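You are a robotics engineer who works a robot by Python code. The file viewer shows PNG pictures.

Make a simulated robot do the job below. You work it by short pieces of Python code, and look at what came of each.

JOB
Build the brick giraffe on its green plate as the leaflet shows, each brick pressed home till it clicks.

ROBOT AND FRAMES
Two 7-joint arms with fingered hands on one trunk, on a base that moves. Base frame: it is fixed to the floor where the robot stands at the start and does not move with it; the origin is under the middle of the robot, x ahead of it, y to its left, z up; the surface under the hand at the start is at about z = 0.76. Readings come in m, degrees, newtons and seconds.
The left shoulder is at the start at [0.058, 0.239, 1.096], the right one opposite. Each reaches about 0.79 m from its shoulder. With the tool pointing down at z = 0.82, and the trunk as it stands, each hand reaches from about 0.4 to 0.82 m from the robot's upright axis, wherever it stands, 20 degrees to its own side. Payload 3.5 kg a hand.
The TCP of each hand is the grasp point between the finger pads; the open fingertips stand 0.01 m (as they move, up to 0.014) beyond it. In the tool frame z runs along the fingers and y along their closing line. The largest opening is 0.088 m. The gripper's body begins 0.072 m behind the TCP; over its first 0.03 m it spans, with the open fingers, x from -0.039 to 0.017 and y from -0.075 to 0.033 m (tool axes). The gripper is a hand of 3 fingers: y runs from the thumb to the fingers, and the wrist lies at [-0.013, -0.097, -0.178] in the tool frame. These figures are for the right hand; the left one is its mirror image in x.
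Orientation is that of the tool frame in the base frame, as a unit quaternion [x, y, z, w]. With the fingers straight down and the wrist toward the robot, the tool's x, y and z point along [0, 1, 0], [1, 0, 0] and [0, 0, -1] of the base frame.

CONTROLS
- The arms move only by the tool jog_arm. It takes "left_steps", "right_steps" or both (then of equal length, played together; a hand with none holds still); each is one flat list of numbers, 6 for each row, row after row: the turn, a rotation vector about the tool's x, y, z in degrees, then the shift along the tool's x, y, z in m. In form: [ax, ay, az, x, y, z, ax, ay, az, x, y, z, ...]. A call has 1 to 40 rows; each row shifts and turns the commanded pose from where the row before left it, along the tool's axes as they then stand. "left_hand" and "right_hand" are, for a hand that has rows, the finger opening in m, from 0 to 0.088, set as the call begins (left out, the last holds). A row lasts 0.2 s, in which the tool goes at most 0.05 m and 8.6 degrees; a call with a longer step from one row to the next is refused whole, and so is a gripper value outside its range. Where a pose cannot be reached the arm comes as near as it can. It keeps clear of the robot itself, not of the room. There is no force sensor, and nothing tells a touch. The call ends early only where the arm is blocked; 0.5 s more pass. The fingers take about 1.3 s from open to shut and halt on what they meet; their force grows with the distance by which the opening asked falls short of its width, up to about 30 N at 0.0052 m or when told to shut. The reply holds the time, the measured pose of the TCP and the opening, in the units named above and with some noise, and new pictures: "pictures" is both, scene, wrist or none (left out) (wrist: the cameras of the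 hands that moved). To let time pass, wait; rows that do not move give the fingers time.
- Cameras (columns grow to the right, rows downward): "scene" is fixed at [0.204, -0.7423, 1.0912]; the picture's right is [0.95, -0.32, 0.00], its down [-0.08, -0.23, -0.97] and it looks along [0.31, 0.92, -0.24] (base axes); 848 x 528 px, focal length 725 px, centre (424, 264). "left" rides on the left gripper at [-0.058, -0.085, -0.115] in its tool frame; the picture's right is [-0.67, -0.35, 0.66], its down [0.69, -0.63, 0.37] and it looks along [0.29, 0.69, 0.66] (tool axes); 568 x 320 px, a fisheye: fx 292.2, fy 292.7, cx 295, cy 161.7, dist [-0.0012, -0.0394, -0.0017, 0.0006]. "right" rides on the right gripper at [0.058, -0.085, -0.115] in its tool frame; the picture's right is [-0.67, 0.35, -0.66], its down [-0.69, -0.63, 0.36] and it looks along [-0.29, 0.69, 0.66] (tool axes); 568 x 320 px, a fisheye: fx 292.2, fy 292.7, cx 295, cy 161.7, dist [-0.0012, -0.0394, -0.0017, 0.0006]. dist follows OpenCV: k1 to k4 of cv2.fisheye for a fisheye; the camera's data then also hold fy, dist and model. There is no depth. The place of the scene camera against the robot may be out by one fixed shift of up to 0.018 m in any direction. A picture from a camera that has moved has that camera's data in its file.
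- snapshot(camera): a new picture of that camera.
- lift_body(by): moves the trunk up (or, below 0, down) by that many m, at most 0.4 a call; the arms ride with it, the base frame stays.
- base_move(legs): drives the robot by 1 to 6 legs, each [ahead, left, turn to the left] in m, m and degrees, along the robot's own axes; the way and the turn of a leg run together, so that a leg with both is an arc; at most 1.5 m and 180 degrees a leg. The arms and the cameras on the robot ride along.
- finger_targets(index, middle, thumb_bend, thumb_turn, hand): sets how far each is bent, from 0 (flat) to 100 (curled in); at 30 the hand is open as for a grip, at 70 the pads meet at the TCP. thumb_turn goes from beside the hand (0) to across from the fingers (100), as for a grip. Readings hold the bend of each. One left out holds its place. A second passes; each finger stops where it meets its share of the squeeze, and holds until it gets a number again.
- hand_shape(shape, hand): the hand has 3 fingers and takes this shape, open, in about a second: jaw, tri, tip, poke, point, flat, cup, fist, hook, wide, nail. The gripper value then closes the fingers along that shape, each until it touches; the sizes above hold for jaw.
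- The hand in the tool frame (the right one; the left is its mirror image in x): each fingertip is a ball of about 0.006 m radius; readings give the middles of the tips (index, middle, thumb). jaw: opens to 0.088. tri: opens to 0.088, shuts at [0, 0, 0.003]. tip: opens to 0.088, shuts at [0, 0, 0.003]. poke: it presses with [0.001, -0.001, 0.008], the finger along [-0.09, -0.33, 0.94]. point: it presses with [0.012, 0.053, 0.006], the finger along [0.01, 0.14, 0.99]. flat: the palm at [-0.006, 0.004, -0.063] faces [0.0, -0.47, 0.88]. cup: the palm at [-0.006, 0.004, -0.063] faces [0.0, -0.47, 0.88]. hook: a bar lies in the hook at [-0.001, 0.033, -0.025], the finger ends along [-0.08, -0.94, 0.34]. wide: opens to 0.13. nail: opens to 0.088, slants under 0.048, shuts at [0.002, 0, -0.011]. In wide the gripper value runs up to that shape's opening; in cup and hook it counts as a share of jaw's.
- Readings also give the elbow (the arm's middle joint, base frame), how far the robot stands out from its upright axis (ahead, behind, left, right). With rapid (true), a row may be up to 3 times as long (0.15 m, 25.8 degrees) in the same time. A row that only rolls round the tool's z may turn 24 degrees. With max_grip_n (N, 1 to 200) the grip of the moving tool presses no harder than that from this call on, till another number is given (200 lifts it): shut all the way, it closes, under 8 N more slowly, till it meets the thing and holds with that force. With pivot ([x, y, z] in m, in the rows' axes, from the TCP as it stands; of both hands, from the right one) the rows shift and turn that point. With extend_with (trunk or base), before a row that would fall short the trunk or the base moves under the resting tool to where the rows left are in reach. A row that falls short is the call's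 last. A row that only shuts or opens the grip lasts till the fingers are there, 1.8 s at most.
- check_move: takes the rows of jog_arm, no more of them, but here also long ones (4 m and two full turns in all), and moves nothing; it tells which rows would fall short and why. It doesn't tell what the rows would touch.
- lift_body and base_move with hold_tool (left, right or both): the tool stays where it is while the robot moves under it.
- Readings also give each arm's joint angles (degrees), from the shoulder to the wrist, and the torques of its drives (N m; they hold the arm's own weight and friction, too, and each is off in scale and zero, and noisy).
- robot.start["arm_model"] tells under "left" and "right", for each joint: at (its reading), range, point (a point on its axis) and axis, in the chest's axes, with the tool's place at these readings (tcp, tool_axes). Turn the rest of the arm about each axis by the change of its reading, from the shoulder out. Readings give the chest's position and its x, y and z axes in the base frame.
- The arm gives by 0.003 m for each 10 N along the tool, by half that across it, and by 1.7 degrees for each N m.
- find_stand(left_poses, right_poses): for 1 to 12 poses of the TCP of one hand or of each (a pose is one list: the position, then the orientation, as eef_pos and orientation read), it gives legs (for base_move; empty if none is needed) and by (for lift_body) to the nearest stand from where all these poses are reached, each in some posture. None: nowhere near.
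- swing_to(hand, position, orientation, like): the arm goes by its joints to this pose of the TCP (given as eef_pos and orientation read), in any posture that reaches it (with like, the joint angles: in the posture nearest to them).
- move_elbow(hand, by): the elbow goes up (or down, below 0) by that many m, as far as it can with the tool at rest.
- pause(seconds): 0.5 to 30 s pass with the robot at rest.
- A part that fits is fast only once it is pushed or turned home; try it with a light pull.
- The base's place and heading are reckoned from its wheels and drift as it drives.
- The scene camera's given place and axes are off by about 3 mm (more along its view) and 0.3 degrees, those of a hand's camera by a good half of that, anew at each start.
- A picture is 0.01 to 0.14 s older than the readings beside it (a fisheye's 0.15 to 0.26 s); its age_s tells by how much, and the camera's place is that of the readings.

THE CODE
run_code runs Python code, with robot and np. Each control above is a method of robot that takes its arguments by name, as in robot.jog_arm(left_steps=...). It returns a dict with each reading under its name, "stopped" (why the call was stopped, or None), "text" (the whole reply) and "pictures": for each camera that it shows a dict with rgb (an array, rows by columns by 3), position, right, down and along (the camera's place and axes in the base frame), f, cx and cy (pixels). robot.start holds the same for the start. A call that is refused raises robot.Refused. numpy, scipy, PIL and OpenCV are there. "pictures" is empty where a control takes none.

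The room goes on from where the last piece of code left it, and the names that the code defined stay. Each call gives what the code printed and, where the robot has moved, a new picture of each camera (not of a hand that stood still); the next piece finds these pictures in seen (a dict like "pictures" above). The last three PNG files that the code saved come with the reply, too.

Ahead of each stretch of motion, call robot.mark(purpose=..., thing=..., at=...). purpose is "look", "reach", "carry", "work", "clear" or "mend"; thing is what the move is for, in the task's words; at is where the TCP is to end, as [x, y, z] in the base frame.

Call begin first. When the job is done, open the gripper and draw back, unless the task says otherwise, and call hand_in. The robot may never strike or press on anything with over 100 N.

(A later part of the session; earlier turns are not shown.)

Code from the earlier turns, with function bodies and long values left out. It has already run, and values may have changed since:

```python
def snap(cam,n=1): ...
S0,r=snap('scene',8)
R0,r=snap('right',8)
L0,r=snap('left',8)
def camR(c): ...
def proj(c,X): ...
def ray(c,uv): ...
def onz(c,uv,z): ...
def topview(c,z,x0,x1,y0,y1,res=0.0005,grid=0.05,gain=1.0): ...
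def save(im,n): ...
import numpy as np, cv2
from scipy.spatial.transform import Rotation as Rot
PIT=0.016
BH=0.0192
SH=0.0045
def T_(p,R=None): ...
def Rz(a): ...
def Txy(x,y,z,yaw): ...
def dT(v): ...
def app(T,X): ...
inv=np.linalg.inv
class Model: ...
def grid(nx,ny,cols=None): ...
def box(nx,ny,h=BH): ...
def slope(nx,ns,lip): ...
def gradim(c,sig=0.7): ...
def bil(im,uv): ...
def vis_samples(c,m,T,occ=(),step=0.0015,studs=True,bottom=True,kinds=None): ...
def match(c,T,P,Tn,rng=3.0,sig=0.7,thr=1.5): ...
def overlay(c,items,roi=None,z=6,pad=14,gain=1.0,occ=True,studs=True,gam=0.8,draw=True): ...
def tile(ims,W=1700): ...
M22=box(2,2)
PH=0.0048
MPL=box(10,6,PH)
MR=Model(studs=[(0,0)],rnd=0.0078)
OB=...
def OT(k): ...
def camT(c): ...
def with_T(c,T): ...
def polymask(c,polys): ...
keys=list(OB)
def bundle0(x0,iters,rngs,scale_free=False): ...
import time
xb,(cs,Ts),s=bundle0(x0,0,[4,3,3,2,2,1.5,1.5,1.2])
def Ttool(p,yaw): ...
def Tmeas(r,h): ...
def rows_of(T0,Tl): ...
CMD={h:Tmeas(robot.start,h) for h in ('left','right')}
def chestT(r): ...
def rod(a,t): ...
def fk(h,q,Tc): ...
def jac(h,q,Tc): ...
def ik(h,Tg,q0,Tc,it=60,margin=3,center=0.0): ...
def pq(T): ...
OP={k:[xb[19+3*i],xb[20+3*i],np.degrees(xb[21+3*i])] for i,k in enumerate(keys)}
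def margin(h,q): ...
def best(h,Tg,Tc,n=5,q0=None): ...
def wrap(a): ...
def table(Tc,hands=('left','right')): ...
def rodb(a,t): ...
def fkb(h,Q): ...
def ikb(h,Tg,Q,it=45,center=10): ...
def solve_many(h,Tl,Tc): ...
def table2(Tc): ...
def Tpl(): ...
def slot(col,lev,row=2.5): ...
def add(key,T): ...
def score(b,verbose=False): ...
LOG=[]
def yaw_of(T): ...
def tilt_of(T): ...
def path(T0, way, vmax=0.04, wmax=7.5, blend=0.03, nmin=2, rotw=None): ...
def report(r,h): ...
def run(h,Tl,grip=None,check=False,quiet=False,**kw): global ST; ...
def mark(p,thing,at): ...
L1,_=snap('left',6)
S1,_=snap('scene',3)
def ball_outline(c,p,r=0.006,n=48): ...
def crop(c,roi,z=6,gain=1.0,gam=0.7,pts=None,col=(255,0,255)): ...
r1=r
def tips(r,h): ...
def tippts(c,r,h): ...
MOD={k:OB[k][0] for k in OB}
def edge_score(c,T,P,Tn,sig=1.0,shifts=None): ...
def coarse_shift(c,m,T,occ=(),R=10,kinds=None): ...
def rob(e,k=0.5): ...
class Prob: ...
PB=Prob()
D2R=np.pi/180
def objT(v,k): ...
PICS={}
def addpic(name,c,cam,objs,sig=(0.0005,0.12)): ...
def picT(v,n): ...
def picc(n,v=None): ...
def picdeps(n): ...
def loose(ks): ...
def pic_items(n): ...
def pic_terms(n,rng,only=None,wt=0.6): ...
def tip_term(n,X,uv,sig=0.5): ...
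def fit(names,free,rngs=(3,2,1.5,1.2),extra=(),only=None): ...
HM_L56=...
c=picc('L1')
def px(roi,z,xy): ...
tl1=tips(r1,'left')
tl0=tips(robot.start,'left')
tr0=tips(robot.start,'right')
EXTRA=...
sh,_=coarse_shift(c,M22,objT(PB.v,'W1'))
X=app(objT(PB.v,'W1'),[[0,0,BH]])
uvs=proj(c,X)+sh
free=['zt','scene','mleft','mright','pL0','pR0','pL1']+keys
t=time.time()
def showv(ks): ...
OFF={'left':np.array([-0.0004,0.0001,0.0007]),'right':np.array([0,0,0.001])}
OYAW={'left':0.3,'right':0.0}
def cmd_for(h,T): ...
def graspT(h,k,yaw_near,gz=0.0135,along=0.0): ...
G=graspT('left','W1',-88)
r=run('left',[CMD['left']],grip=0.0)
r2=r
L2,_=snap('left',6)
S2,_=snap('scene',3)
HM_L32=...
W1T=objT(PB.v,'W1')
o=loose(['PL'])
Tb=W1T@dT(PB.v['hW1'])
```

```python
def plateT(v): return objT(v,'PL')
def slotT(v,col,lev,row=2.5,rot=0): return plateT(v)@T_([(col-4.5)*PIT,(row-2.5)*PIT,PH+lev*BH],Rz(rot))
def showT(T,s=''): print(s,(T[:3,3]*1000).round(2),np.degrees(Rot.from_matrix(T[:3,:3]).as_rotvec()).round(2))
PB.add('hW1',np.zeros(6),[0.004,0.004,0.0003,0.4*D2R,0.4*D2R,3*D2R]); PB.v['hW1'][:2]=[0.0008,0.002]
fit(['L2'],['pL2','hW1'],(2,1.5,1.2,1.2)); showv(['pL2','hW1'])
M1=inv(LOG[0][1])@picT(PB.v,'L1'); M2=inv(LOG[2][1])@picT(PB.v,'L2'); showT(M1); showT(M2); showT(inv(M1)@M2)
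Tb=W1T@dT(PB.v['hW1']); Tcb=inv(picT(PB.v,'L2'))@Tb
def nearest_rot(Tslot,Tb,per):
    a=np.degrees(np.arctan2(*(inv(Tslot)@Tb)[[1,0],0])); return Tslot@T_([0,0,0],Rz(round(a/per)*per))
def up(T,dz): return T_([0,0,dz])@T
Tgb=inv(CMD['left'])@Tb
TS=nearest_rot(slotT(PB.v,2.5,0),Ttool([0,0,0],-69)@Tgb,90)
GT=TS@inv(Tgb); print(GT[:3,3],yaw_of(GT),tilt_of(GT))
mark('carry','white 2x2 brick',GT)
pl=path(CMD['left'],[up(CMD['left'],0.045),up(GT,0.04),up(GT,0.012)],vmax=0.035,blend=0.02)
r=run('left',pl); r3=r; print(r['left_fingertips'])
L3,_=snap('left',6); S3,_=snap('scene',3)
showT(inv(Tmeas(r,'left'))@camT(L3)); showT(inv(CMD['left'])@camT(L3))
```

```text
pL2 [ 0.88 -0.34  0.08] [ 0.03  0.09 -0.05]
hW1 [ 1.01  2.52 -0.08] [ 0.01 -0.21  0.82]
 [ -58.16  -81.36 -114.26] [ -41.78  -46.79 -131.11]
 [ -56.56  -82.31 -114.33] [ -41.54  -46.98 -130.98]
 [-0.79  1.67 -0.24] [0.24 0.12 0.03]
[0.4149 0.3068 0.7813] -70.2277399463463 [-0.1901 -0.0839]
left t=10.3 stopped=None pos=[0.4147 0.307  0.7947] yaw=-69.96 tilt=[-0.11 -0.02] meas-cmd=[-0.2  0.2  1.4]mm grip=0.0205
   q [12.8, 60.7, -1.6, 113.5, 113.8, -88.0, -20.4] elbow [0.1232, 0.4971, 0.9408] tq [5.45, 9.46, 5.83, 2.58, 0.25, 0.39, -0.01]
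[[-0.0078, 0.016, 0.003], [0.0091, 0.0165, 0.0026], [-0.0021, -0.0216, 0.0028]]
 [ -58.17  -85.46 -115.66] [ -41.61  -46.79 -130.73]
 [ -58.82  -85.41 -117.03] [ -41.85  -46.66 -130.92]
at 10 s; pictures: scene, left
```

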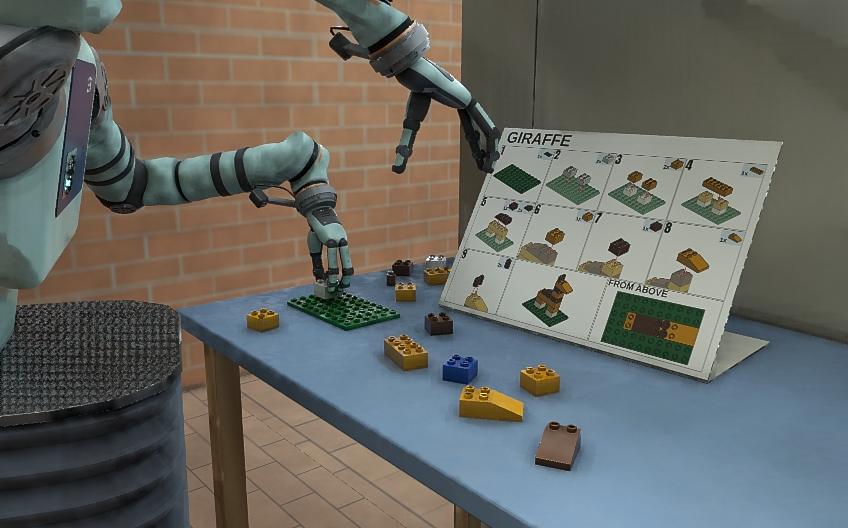

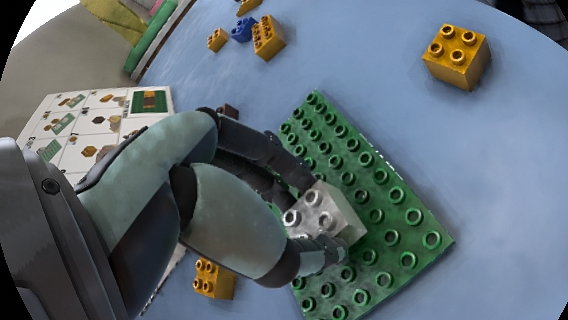

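```python
L3['mask']=polymask(L3,[HM_L32,[(320,232),(345,236),(350,262),(330,270)]])
def held(name,m,T0,sig=(0.004,0.004,0.003,3,3,4)):
    PB.add(name,np.zeros(6),np.array(sig)*[1,1,1,D2R,D2R,D2R]); return (m,lambda v:T0@dT(v[name]),[name])
o=loose(['PL','Ya','Yb','X4','XB','Yc'])
addpic('L3',L3,'left',o,sig=(0.0012,0.12))
Tb0_=picT(PB.v,'L3')@Tcb; o['H']=held('h3',M22,Tb0_)
print(coarse_shift(picc('L3'),M22,Tb0_),coarse_shift(picc('L3'),MPL,objT(PB.v,'PL'),pic_items('L3'),R=6))
fit(['L3'],['pL3','h3'],(4,3,3,2,2,1.5,1.2,1.2))
showv(['pL3','h3']); print(PB.sd)
Tb3=Tb0_@dT(PB.v['h3']); showT(inv(TS)@Tb3,'brick in slot frame')
save(overlay(picc('L3'),pic_items('L3'),roi=(240,80,500,320),z=6),'a.png')
save(tile([overlay(picc('S0') if 0 else with_T(S3,picT(PB.v,'S0')),[(M22,Tb3),(MPL,plateT(PB.v))],roi=(295,260,375,320),z=10,studs=False),crop(S3,(295,260,375,320),10)]),'b.png')
```

```text
(array([ 4. , -1.5]), np.float64(4.195703593890292)) (array([1.5, 1. ]), np.float64(3.4782589787340465))
pL3 [-1.22 -0.8  -0.65] [0.08 0.04 0.12]
h3 [-1.97 -0.66  0.23] [-0.38  0.85 -0.01]
{'pL3': array([0.0003, 0.0002, 0.0002, 0.001 , 0.0012, 0.001 ]), 'h3': array([0.0003, 0.0006, 0.0007, 0.0147, 0.0103, 0.0087])}
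brick in slot frame [-2.69  1.05 13.13] [-0.23  0.54  0.06]
at 10 s; pictures: a.png, b.png
```

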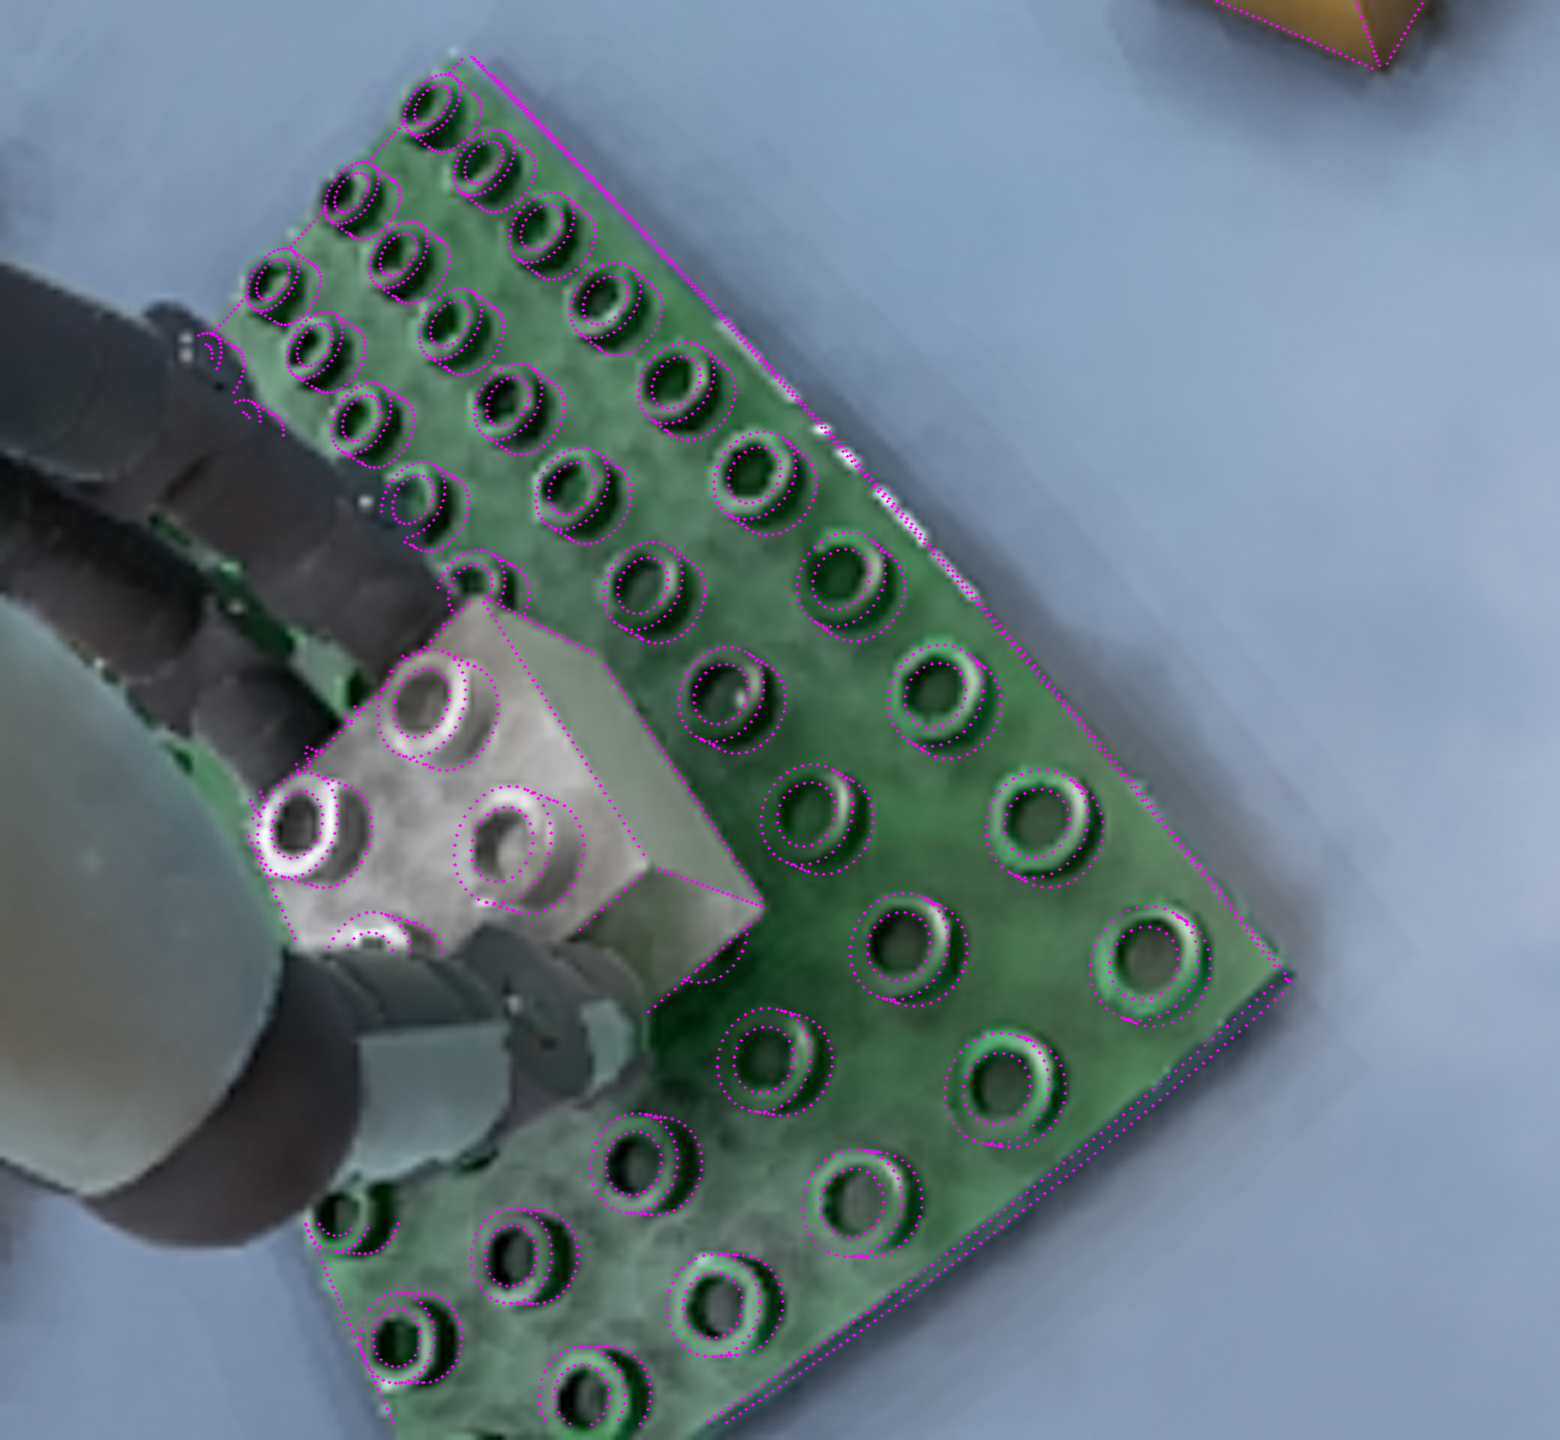

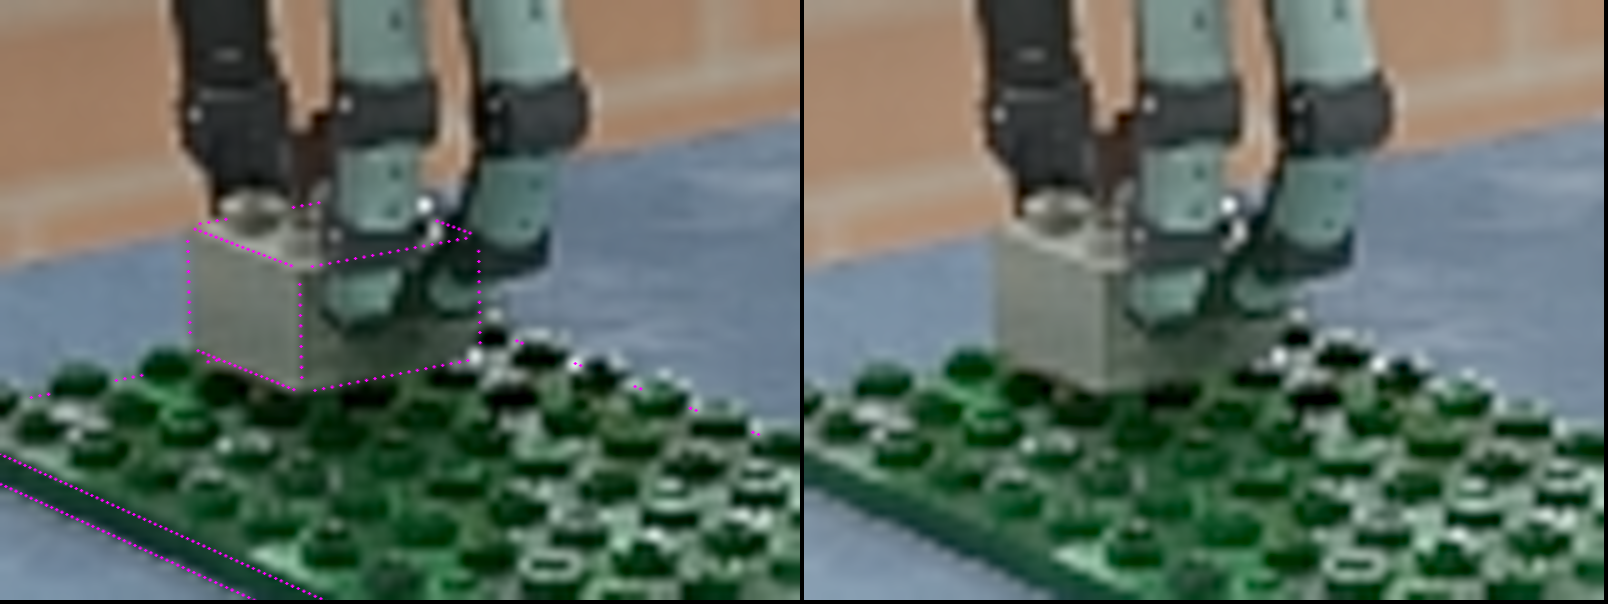

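```python
def finger_pts(r,h,T=None):
    T=Tmeas(r,h) if T is None else T; out=[]
    for i,t in enumerate(np.array(r[h+'_fingertips'])):
        s=1 if i<2 else -1
        pl=np.array([t,t+[0,s*0.012,-0.007],t+[0,s*0.024,-0.028],[t[0],s*0.04,-0.065]]) if i<2 else np.array([t,t+[0,s*0.008,-0.010],t+[0,s*0.014,-0.035],[t[0],s*0.04,-0.065]])
        for a,b in zip(pl[:-1],pl[1:]): out+=[a+(b-a)*u for u in np.linspace(0,1,6)]
    return app(T,np.array(out))
class Balls:
    def __init__(s,P,r): s.P=P; s.r=r
    def blocks(s,P,C):
        D=C-P; D/=np.linalg.norm(D,axis=1,keepdims=True); V=s.P[None]-P[:,None]; t=np.maximum((V*D[:,None]).sum(-1),0)
        return (np.linalg.norm(V-t[...,None]*D[:,None],axis=-1)<s.r).any(1)
    def samples(s,*a,**k): return np.zeros((0,3)),np.zeros((0,3)),np.zeros(0)
def handocc(r,h): return (Balls(finger_pts(r,h),0.0085),lambda v:np.eye(4),[])
addpic('S3',S3,'scene',{'H':o['H'],'F':handocc(r3,'left')})
fit(['L3','S3'],['pL3','h3'],(1.5,1.2,1.2)); Tb3=Tb0_@dT(PB.v['h3']); showT(inv(TS)@Tb3,'brick in slot frame'); print(PB.sd['h3'])
def aim(h,Tb,TS,tiltgain=0.5):
    # command pose that puts the held brick on its seat
    E=inv(TS)@Tb; rv=Rot.from_matrix(E[:3,:3]).as_rotvec(); rv[:2]*=tiltgain
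    Tbe=TS@T_(E[:3,3],Rot.from_rotvec(rv).as_matrix())
    return TS@inv(Tbe)@CMD[h]
GT=aim('left',Tb3,TS); Tcb=inv(picT(PB.v,'L3'))@Tb3
r=run('left',[up(GT,0.009),up(GT,0.006)]); r4=r; print(r['left_fingertips'])
def look(h,name,r,m,Tcb,objs,mask,sobjs=None,sig=(0.004,0.004,0.003,3,3,4),coarse=True):
    C,_=snap(h,5); S,_=snap('scene',2); C['mask']=polymask(C,mask)
    o=dict(objs); addpic('C'+name,C,h,o,sig=(0.0012,0.12)); T0=picT(PB.v,'C'+name)@Tcb
    o['H']=held('h'+name,m,T0,sig)
    so=dict(sobjs or {}); so['H']=o['H']; so['F']=handocc(r,h); addpic('S'+name,S,'scene',so)
    fit(['C'+name],['pC'+name,'h'+name],(4,3,3,2) if coarse else (2,2)); fit(['C'+name,'S'+name],['pC'+name,'h'+name],(2,1.5,1.2,1.2))
    showv(['pC'+name,'h'+name]); print('sd',(PB.sd['h'+name][:3]*1000).round(2))
    Tb=T0@dT(PB.v['h'+name]); return Tb,inv(picT(PB.v,'C'+name))@Tb
def show(name,Tb,fn='a.png',hw=75,z=5,sw=30):
    c=picc('C'+name); u=proj(c,app(Tb,[0,0,0.01])).astype(int); x0=int(np.clip(u[0]-hw,0,568-2*hw)); y0=int(np.clip(u[1]-hw,0,320-2*hw)); roi=(x0,y0,x0+2*hw,y0+2*hw)
    s=picc('S'+name); u=proj(s,app(Tb,[0,0,0.005])).astype(int); rs=(u[0]-sw,u[1]-int(sw*.75),u[0]+sw,u[1]+int(sw*.75)); zs=int(2*hw*z/(2*sw))
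    save(tile([overlay(c,pic_items('C'+name),roi=roi,z=z),crop(c,roi,z,gam=0.75),overlay(s,pic_items('S'+name),roi=rs,z=zs,studs=False),crop(s,rs,zs,gam=0.75)],2*(2*hw*z+10)),fn)
ML32=[HM_L32,[(320,232),(345,236),(350,262),(330,270)]]
Tb,Tcb=look('left','4',r,M22,Tcb,loose(['PL','Ya','Yb','X4','XB']),ML32); showT(inv(TS)@Tb,'brick in slot frame'); show('4',Tb)
```

```text
brick in slot frame [-2.47  0.85 12.67] [-0.26  0.49  0.01]
[0.0002 0.0004 0.0004 0.0142 0.0102 0.0087]
left t=11.1 stopped=None pos=[0.4167 0.3068 0.7881] yaw=-69.96 tilt=[-0.11 -0.02] meas-cmd=[-0.7  0.   1.5]mm grip=0.0202
   q [13.1, 59.1, -1.8, 112.6, 112.9, -88.8, -20.8] elbow [0.1243, 0.4934, 0.9312] tq [5.57, 9.72, 5.25, 2.87, 0.27, 0.29, 0.01]
[[-0.0035, 0.0176, 0.0033], [0.0091, 0.0147, 0.0032], [-0.0056, -0.0209, 0.0035]]
pC4 [-1.6   0.92  0.18] [-0.13  0.01  0.01]
h4 [1.91 0.53 1.03] [-0.5  -0.33  8.12]
sd [0.24 0.43 0.44]
brick in slot frame [-0.63 -0.63  6.6 ] [-0.73  0.22  8.21]
at 11 s; pictures: scene, left, a.png
```

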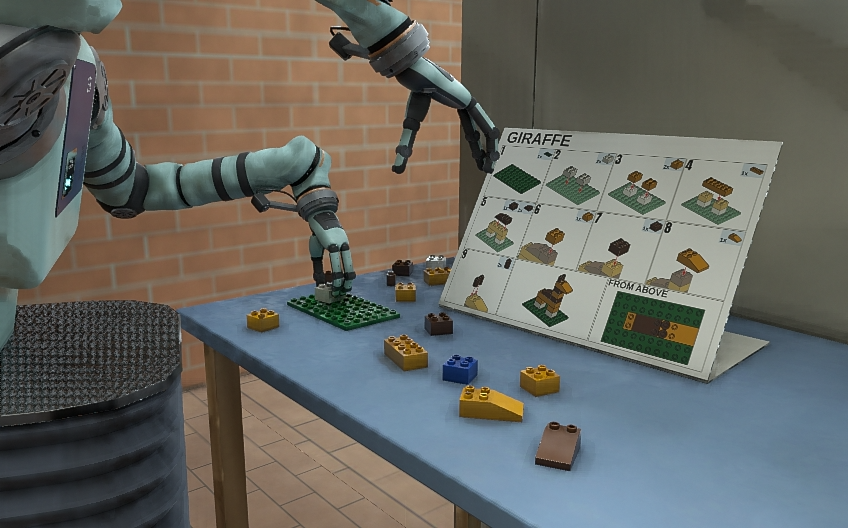

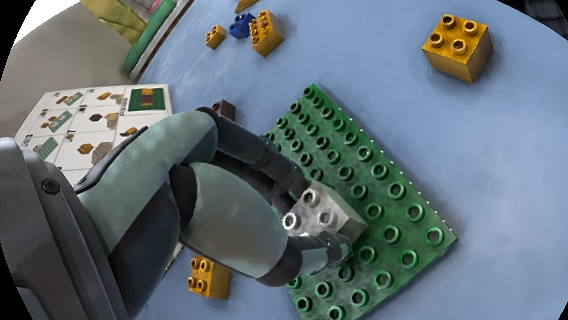

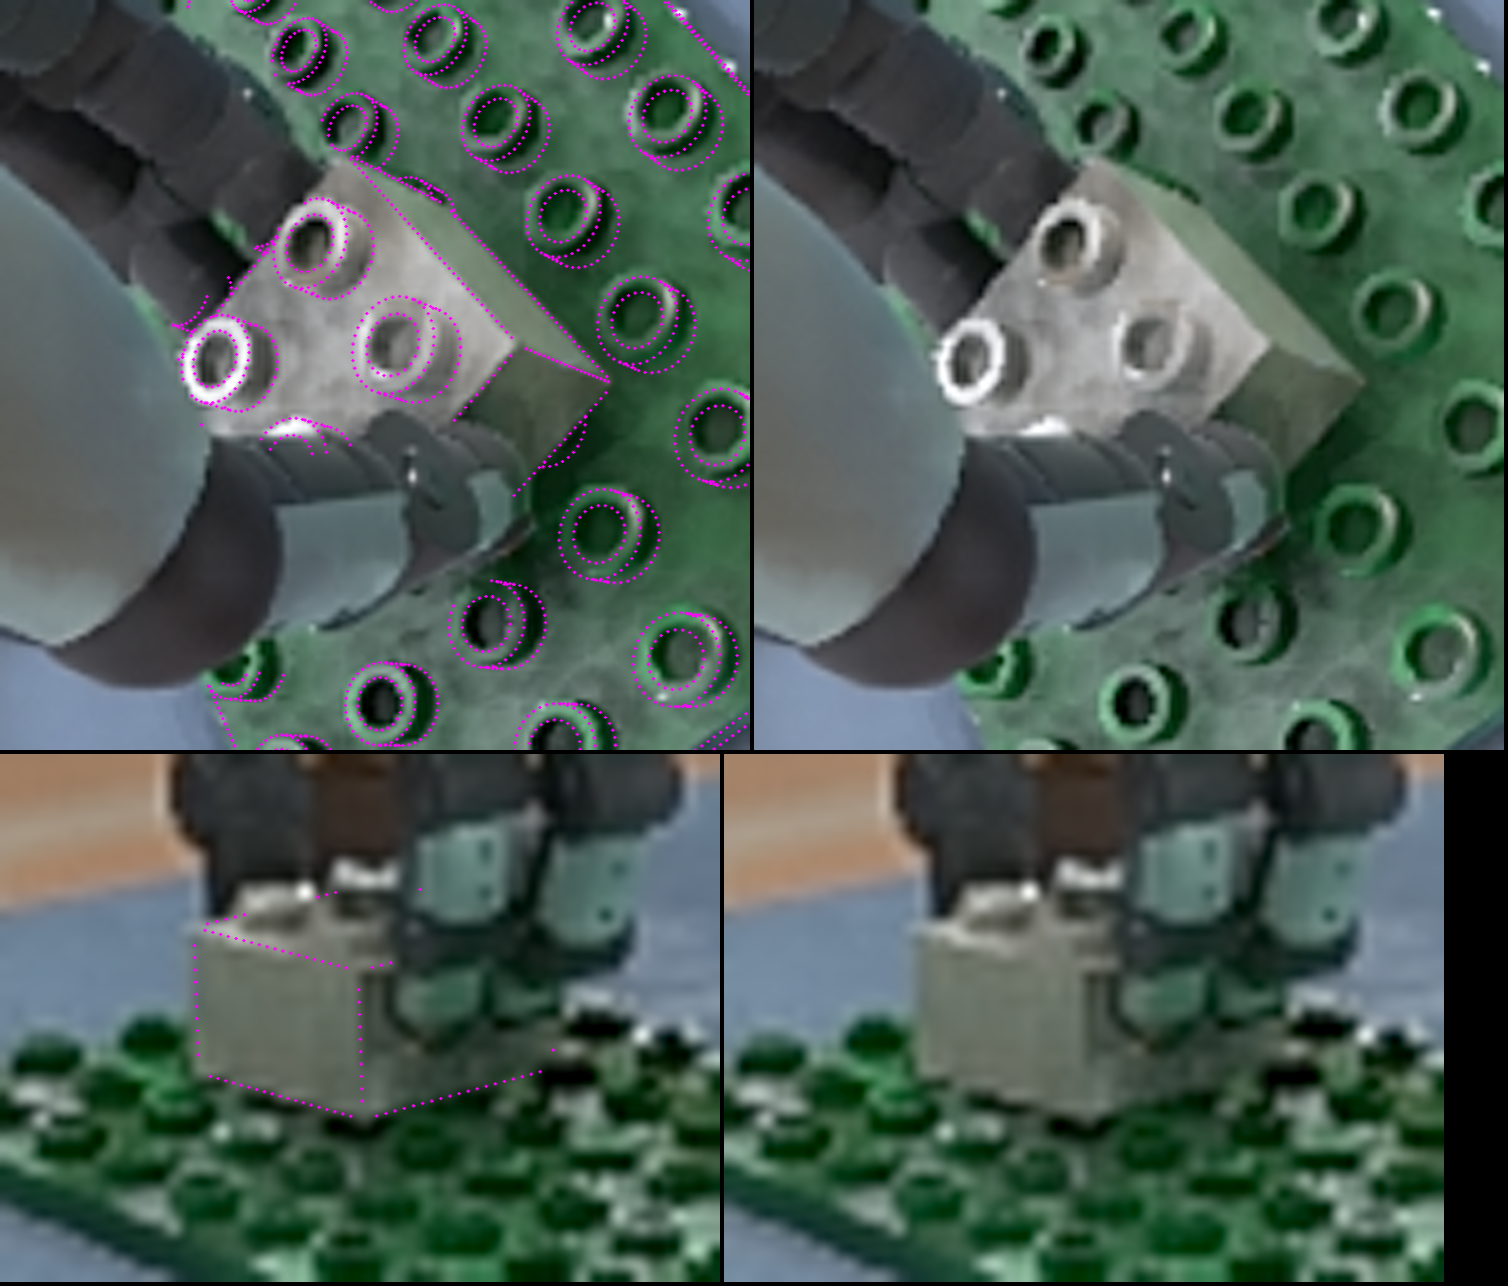

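```python
mark('mend','white 2x2 brick',CMD['left'])
r=run('left',[CMD['left']]*2,grip=0.0,max_grip_n=12); print(r['left_fingertips'],r['left_bend'])
Tcb0=inv(picT(PB.v,'L3'))@Tb3@T_([0,0,0],Rz(4))
Tb,Tcb=look('left','5',r,M22,Tcb0,loose(['PL','Ya','Yb','X4','XB']),ML32); showT(inv(TS)@Tb,'brick in slot frame'); show('5',Tb)
```

```text
left t=12.0 stopped=None pos=[0.4168 0.3068 0.7881] yaw=-69.96 tilt=[-0.11 -0.02] meas-cmd=[-0.6  0.   1.5]mm grip=0.0222
   q [13.1, 59.1, -1.8, 112.6, 112.9, -88.8, -20.8] elbow [0.1243, 0.4934, 0.9312] tq [5.56, 9.64, 5.44, 2.89, 0.29, 0.3, 0.03]
[[-0.0046, 0.0172, 0.0035], [0.0088, 0.0167, 0.0038], [-0.0008, -0.0209, 0.0017]] [60.0, 59.0, 56.0, 100.0]
pC5 [-1.16  0.76  0.23] [-0.15  0.01 -0.01]
h5 [3.35 0.07 0.72] [ 0.5  -0.01 -2.99]
sd [0.23 0.47 0.5 ]
brick in slot frame [ 0.82 -0.79  6.25] [0.26 0.53 1.09]
at 12 s; pictures: scene, a.png
```

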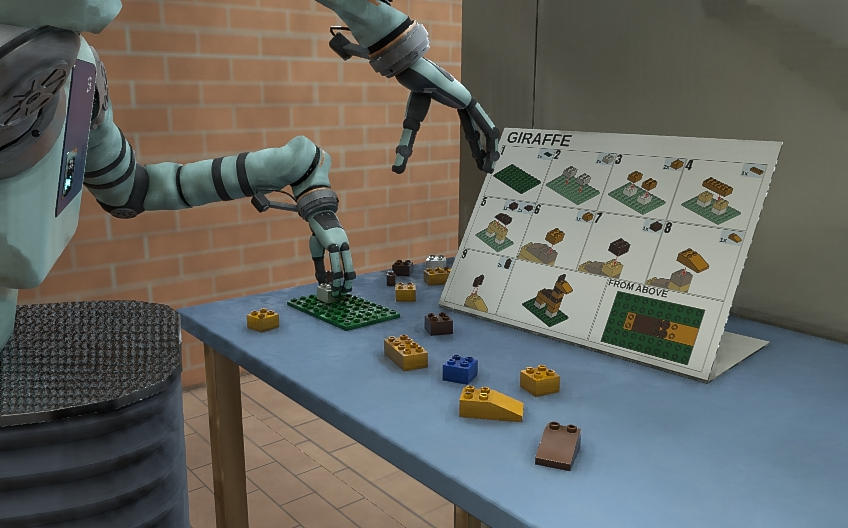

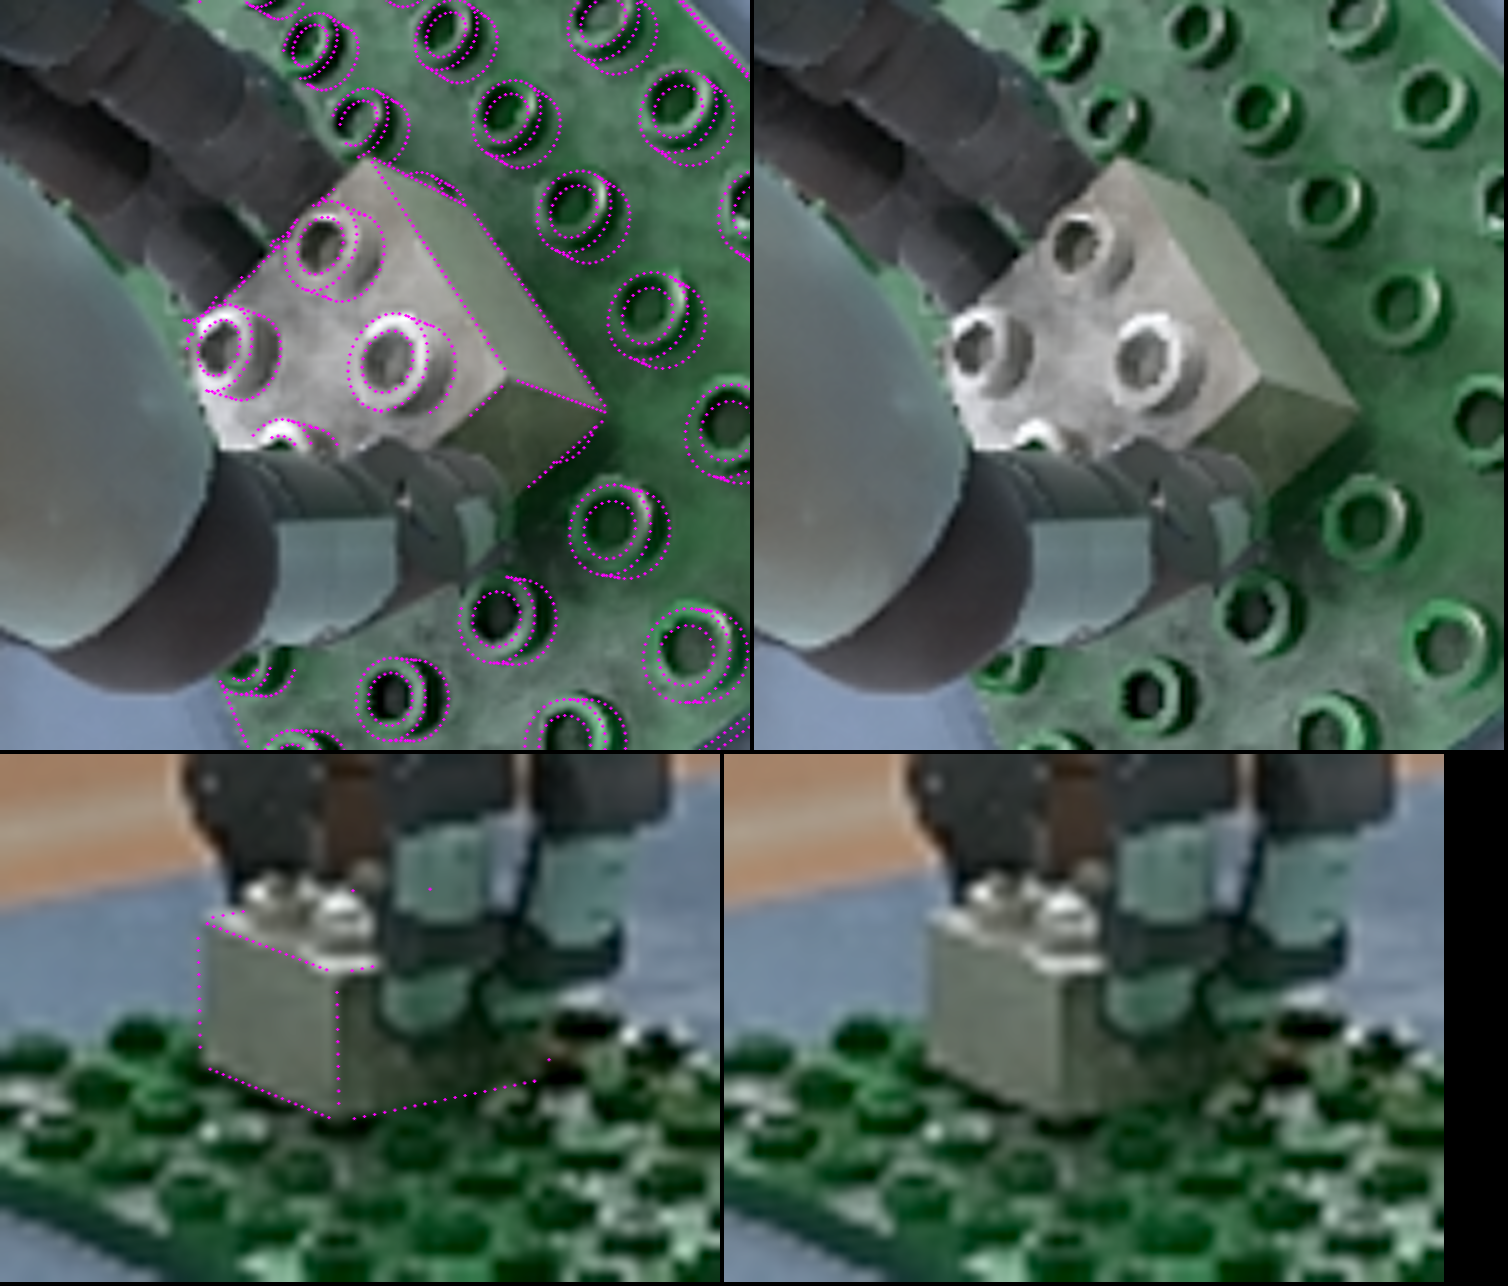

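```python
GT=aim('left',Tb,TS)
mark('work','white 2x2 brick',GT)
r=run('left',[up(GT,0.0055),up(GT,0.004),up(GT,0.002),up(GT,0.0)]); print(r['left_fingertips'])
Tb,Tcb=look('left','6',r,M22,Tcb,loose(['PL','Ya','Yb','X4','XB']),ML32); showT(inv(TS)@Tb,'brick in slot frame'); show('6',Tb)
```

```text
left t=13.0 stopped=None pos=[0.4164 0.3069 0.7865] yaw=-71.00 tilt=[ 0.62 -0.24] meas-cmd=[ 0.2 -0.3  6.1]mm grip=0.0238
   q [12.8, 58.6, -1.7, 112.1, 113.1, -88.8, -22.6] elbow [0.1228, 0.4928, 0.9289] tq [2.45, 7.71, 1.39, 0.94, -0.31, -0.6, -0.04]
[[-0.0039, 0.0169, 0.0034], [0.0086, 0.0172, 0.0023], [0.0, -0.0224, 0.0026]]
pC6 [-0.46  0.46  0.42] [-0.01  0.12  0.03]
h6 [1.12 0.5  0.83] [-0.05 -0.34 -1.39]
sd [0.25 0.47 0.5 ]
brick in slot frame [1.03 0.19 5.8 ] [-0.29 -0.24 -1.26]
at 13 s; pictures: scene, a.png
```

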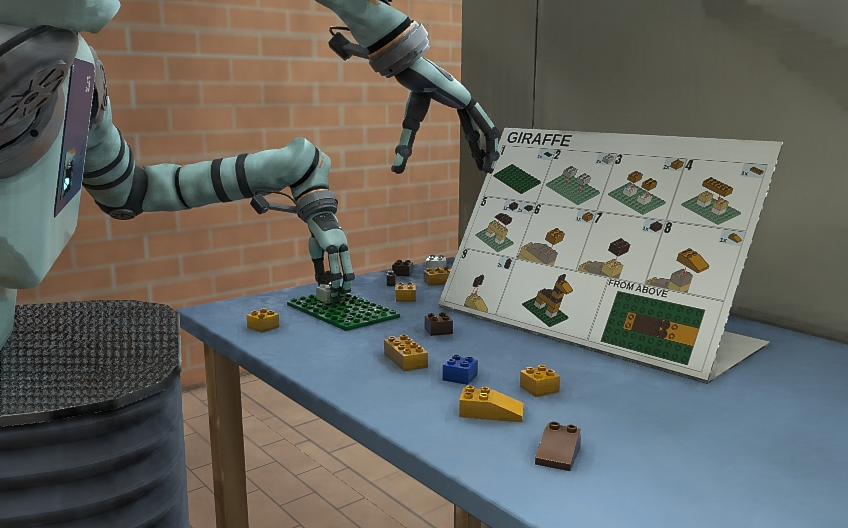

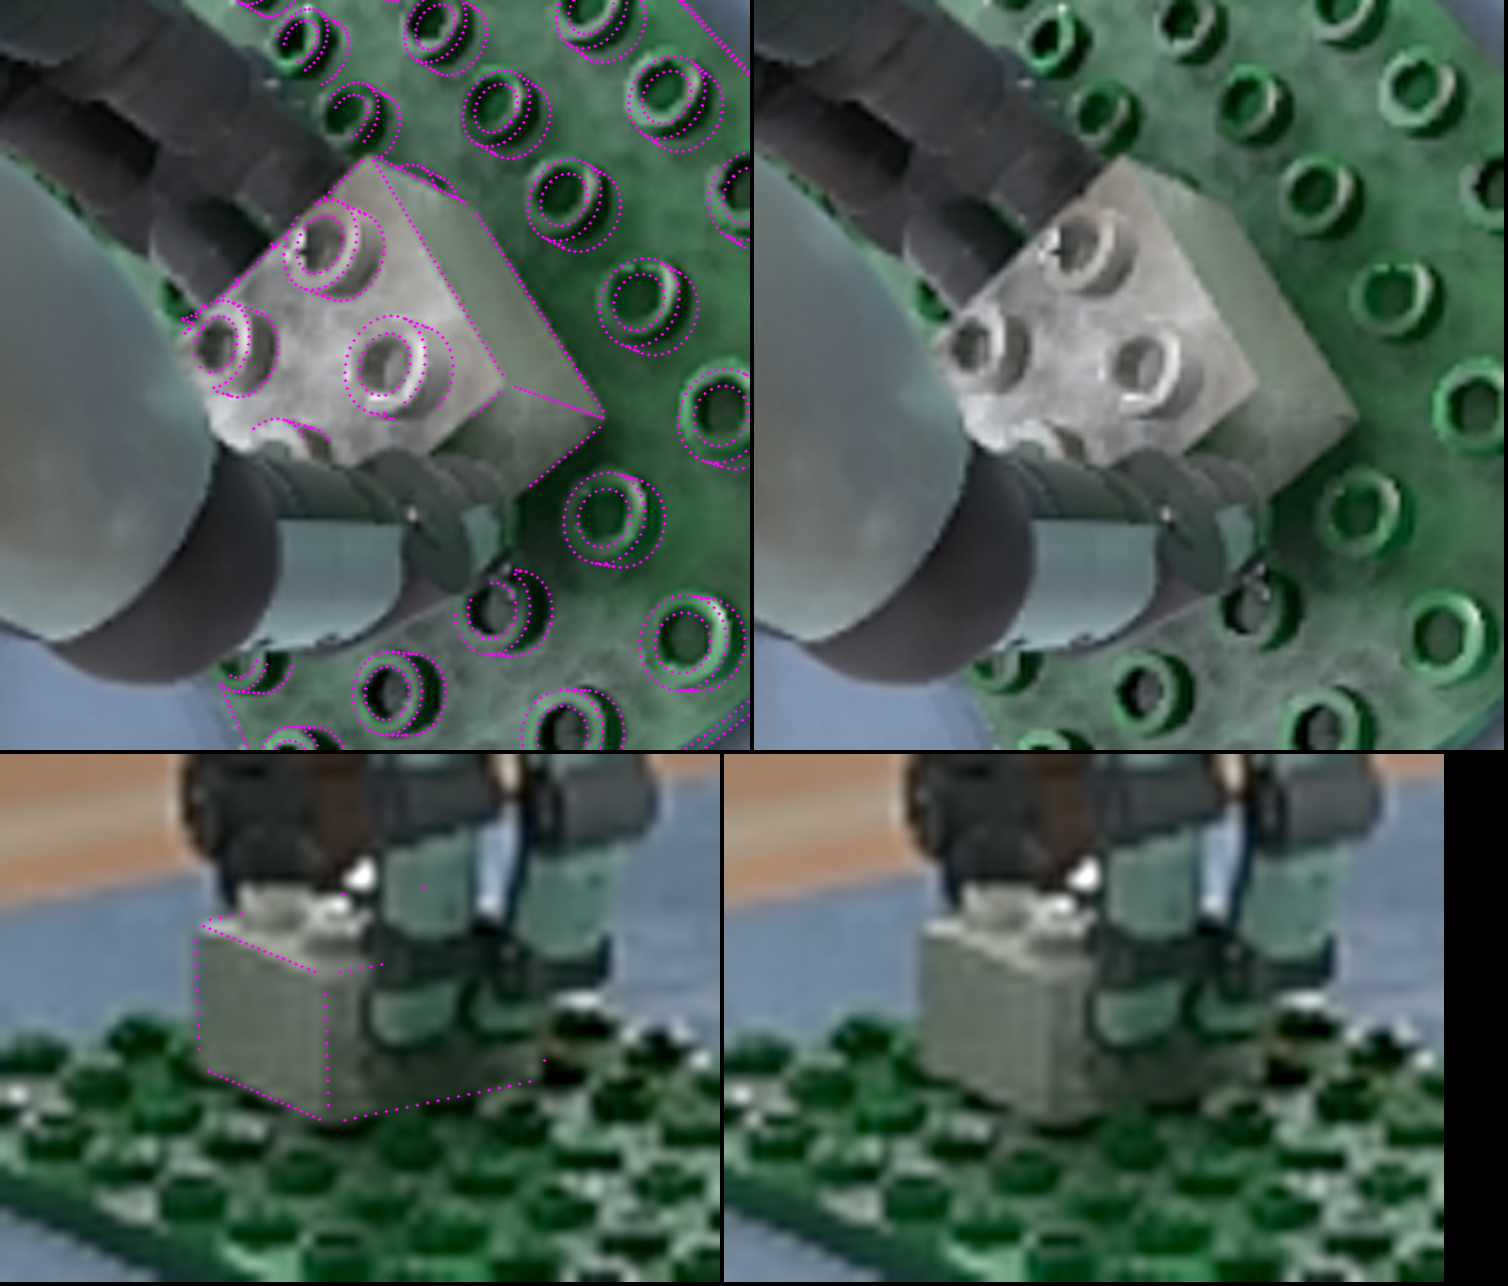

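```python
def force(r,r0,h):
    J,T,p=jac(h,r[h+'_joint angles'],chestT(r)); dt=np.array(r[h+'_joint torques'])-np.array(r0[h+'_joint torques'])
    return -np.linalg.lstsq(J[:3].T,dt,rcond=None)[0]
print(force(LOG[-1][2],LOG[-2][2],'left'))
PB.add('dims',[PH,BH,SH,1.0,0.0],[0.002,0.001,0.001,0.02,0.0005])
def remap(m,P,v):
    d=v['dims']; h=d[0] if m is MPL else d[1]; Q=P.copy(); Q[:,2]=np.interp(P[:,2],[0,m.h,m.h+SH],[0,h,h+d[2]]); Q[:,:2]*=d[3]; return Q
def pic_terms(n,rng,only=None,wt=0.6):
    p=PICS[n]; c=picc(n); its=pic_items(n); terms=[]
    for (k,(m,f,d)),(m_,T) in zip(p['objs'].items(),its):
        if isinstance(m,Balls) or (only is not None and k not in only): continue
        dist=np.linalg.norm(T[:3,3]-c['position']); mmpx=dist/c['f']
        kinds=(0,1) if (mmpx>0.0009 and (p['cam']=='scene' or rng>1.6)) else ((0,1,3) if mmpx>0.0009 or rng>2.2 else (0,1,2,3,4,5))
        P,Tn,K=vis_samples(c,m,T,its,step=max(0.001,mmpx*1.8),kinds=kinds)
        if len(P)<8: continue
        q,nn,w=match(c,T,remap(m,P,PB.v),Tn,rng,0.7 if rng<2.5 else 1.0); w=w*np.where(K>=2,0.6,1)*wt
        def fn(v,P=P,q=q,nn=nn,w=w,f=f,m=m): return ((proj(picc(n,v),app(f(v),remap(m,P,v)))-q)*nn).sum(1),w
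        terms.append((picdeps(n)+d+['dims'],fn,max(0.4,rng/3)))
    return terms
import copy
bak=copy.deepcopy(PB.v)
names=['S0','L0','R0','L1','L3','C4','C5','C6','S3','S4','S5','S6']
free=['zt','dims','scene','mleft','mright','pL0','pR0','pL1','pL3','pC4','pC5','pC6','h3','h4','h5','h6']+keys
t=time.time(); fit(names,free,(1.5,1.5,1.2,1.2,1.0),EXTRA); print(time.time()-t)
showv(free); print(PB.sd['dims'])
for n in ('3','4','5','6'):
    nm='L3' if n=='3' else 'C'+n
    TS_=plateT(PB.v)@T_([-2*PIT,0,PB.v['dims'][0]],Rz(90)); showT(inv(TS_)@PICS[nm]['objs']['H'][1](PB.v),n)
```

```text
[-2.3527  2.678  13.928 ]
14.932318449020386
zt [0.7611]
dims [0.0054 0.0188 0.004  0.9919 0.    ]
scene [4.28 4.76 1.84] [ 0.17  0.09 -0.25]
mleft [-0.06  0.17  3.46] [0.02 0.01 0.01]
mright [-0.41  0.6  -0.18] [0.02 0.03 0.04]
pL0 [-0.12  0.39  1.14] [-0.06 -0.02  0.03]
pR0 [-0.05  0.07 -0.02] [0.01 0.01 0.02]
pL1 [ 0.32 -0.09 -0.03] [ 0.02  0.07 -0.04]
pL3 [-0.18 -1.    0.18] [ 0.14 -0.08  0.12]
pC4 [-1.21  0.62  0.17] [-0.06 -0.   -0.06]
pC5 [-0.45  0.46  0.08] [-0.1  -0.05 -0.04]
pC6 [ 0.15 -0.02  0.3 ] [0.04 0.08 0.01]
h3 [-2.66 -0.89  0.53] [-0.    0.92 -0.02]
h4 [1.19 0.52 1.87] [-0.04 -0.17  8.07]
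h5 [2.49 0.38 1.62] [ 0.99  0.16 -2.96]
h6 [0.18 0.54 1.62] [ 0.34 -0.07 -1.34]
PL [0.4262 0.2796] -68.7
W1 [0.248  0.3439] 1.49
W2 [0.6522 0.486 ] -20.81
Ya [0.3057 0.2383] 31.46
Yb [0.5358 0.3128] -16.65
Yc [ 0.5719 -0.0727] 7.29
Y6 [0.6452 0.3914] 0.03
Ba [0.5323 0.1481] -3.26
Bb [0.5787 0.4669] -30.37
Ra [0.5376 0.3993] 448.5
Rb [0.4376 0.4361] 160.76
YS [ 0.4971 -0.1116] -28.45
BS [ 0.5183 -0.2127] -131.72
X4 [0.4567 0.0568] -83.97
XB [ 0.5001 -0.0145] 47.38
[0.0002 0.0001 0.0001 0.0021 0.0005]
3 [-2.48  0.9  12.35] [ 0.15  0.62 -0.36]
4 [-0.45 -0.57  6.35] [-0.27  0.39  7.76]
5 [ 0.83 -0.49  6.07] [0.75 0.72 0.71]
6 [0.98 0.28 5.51] [ 0.1   0.03 -1.61]
at 13 s; pictures: none, as the robot has not moved
```

```python
def slotT(v,col,lev,row=2.5,rot=0): return plateT(v)@T_([(col-4.5)*PIT*v['dims'][3],(row-2.5)*PIT*v['dims'][3],v['dims'][0]+lev*BH],Rz(rot))
TS=slotT(PB.v,2.5,0,rot=90); Tb=PICS['C6']['objs']['H'][1](PB.v); Tcb=inv(picT(PB.v,'C6'))@Tb
def nudge(G,TS,dx,dy,dyaw=0): return TS@T_([dx,dy,0],Rz(dyaw))@inv(TS)@G
GT=nudge(GT,TS,-0.001,-0.0002,1.3)
mark('mend','white 2x2 brick',GT)
r=run('left',[up(CMD['left'],0.005),up(GT,0.0065)]); print(r['left_fingertips']); rfree=r
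Tb,Tcb=look('left','7',r,M22,Tcb,loose(['PL','Ya','Yb','X4','XB']),ML32); showT(inv(TS)@Tb,'brick in slot frame'); show('7',Tb)
```

```text
left t=13.9 stopped=None pos=[0.4154 0.3064 0.7886] yaw=-69.97 tilt=[ 0.6  -0.13] meas-cmd=[-0.  -0.3  1.7]mm grip=0.0237
   q [12.4, 59.0, -1.5, 113.1, 112.6, -88.2, -21.3] elbow [0.1214, 0.4937, 0.9331] tq [5.36, 10.32, 5.65, 2.83, 0.32, 0.29, 0.0]
[[-0.0039, 0.0169, 0.0034], [0.0086, 0.0172, 0.0023], [0.0, -0.0224, 0.0026]]
pC7 [-1.65  0.1  -0.55] [0.06 0.07 0.03]
h7 [ 0.86 -0.11  0.58] [-0.03 -0.19 -0.28]
sd [0.25 0.47 0.48]
brick in slot frame [0.5  0.83 5.49] [ 0.13 -0.08 -0.83]
at 14 s; pictures: scene, a.png
```

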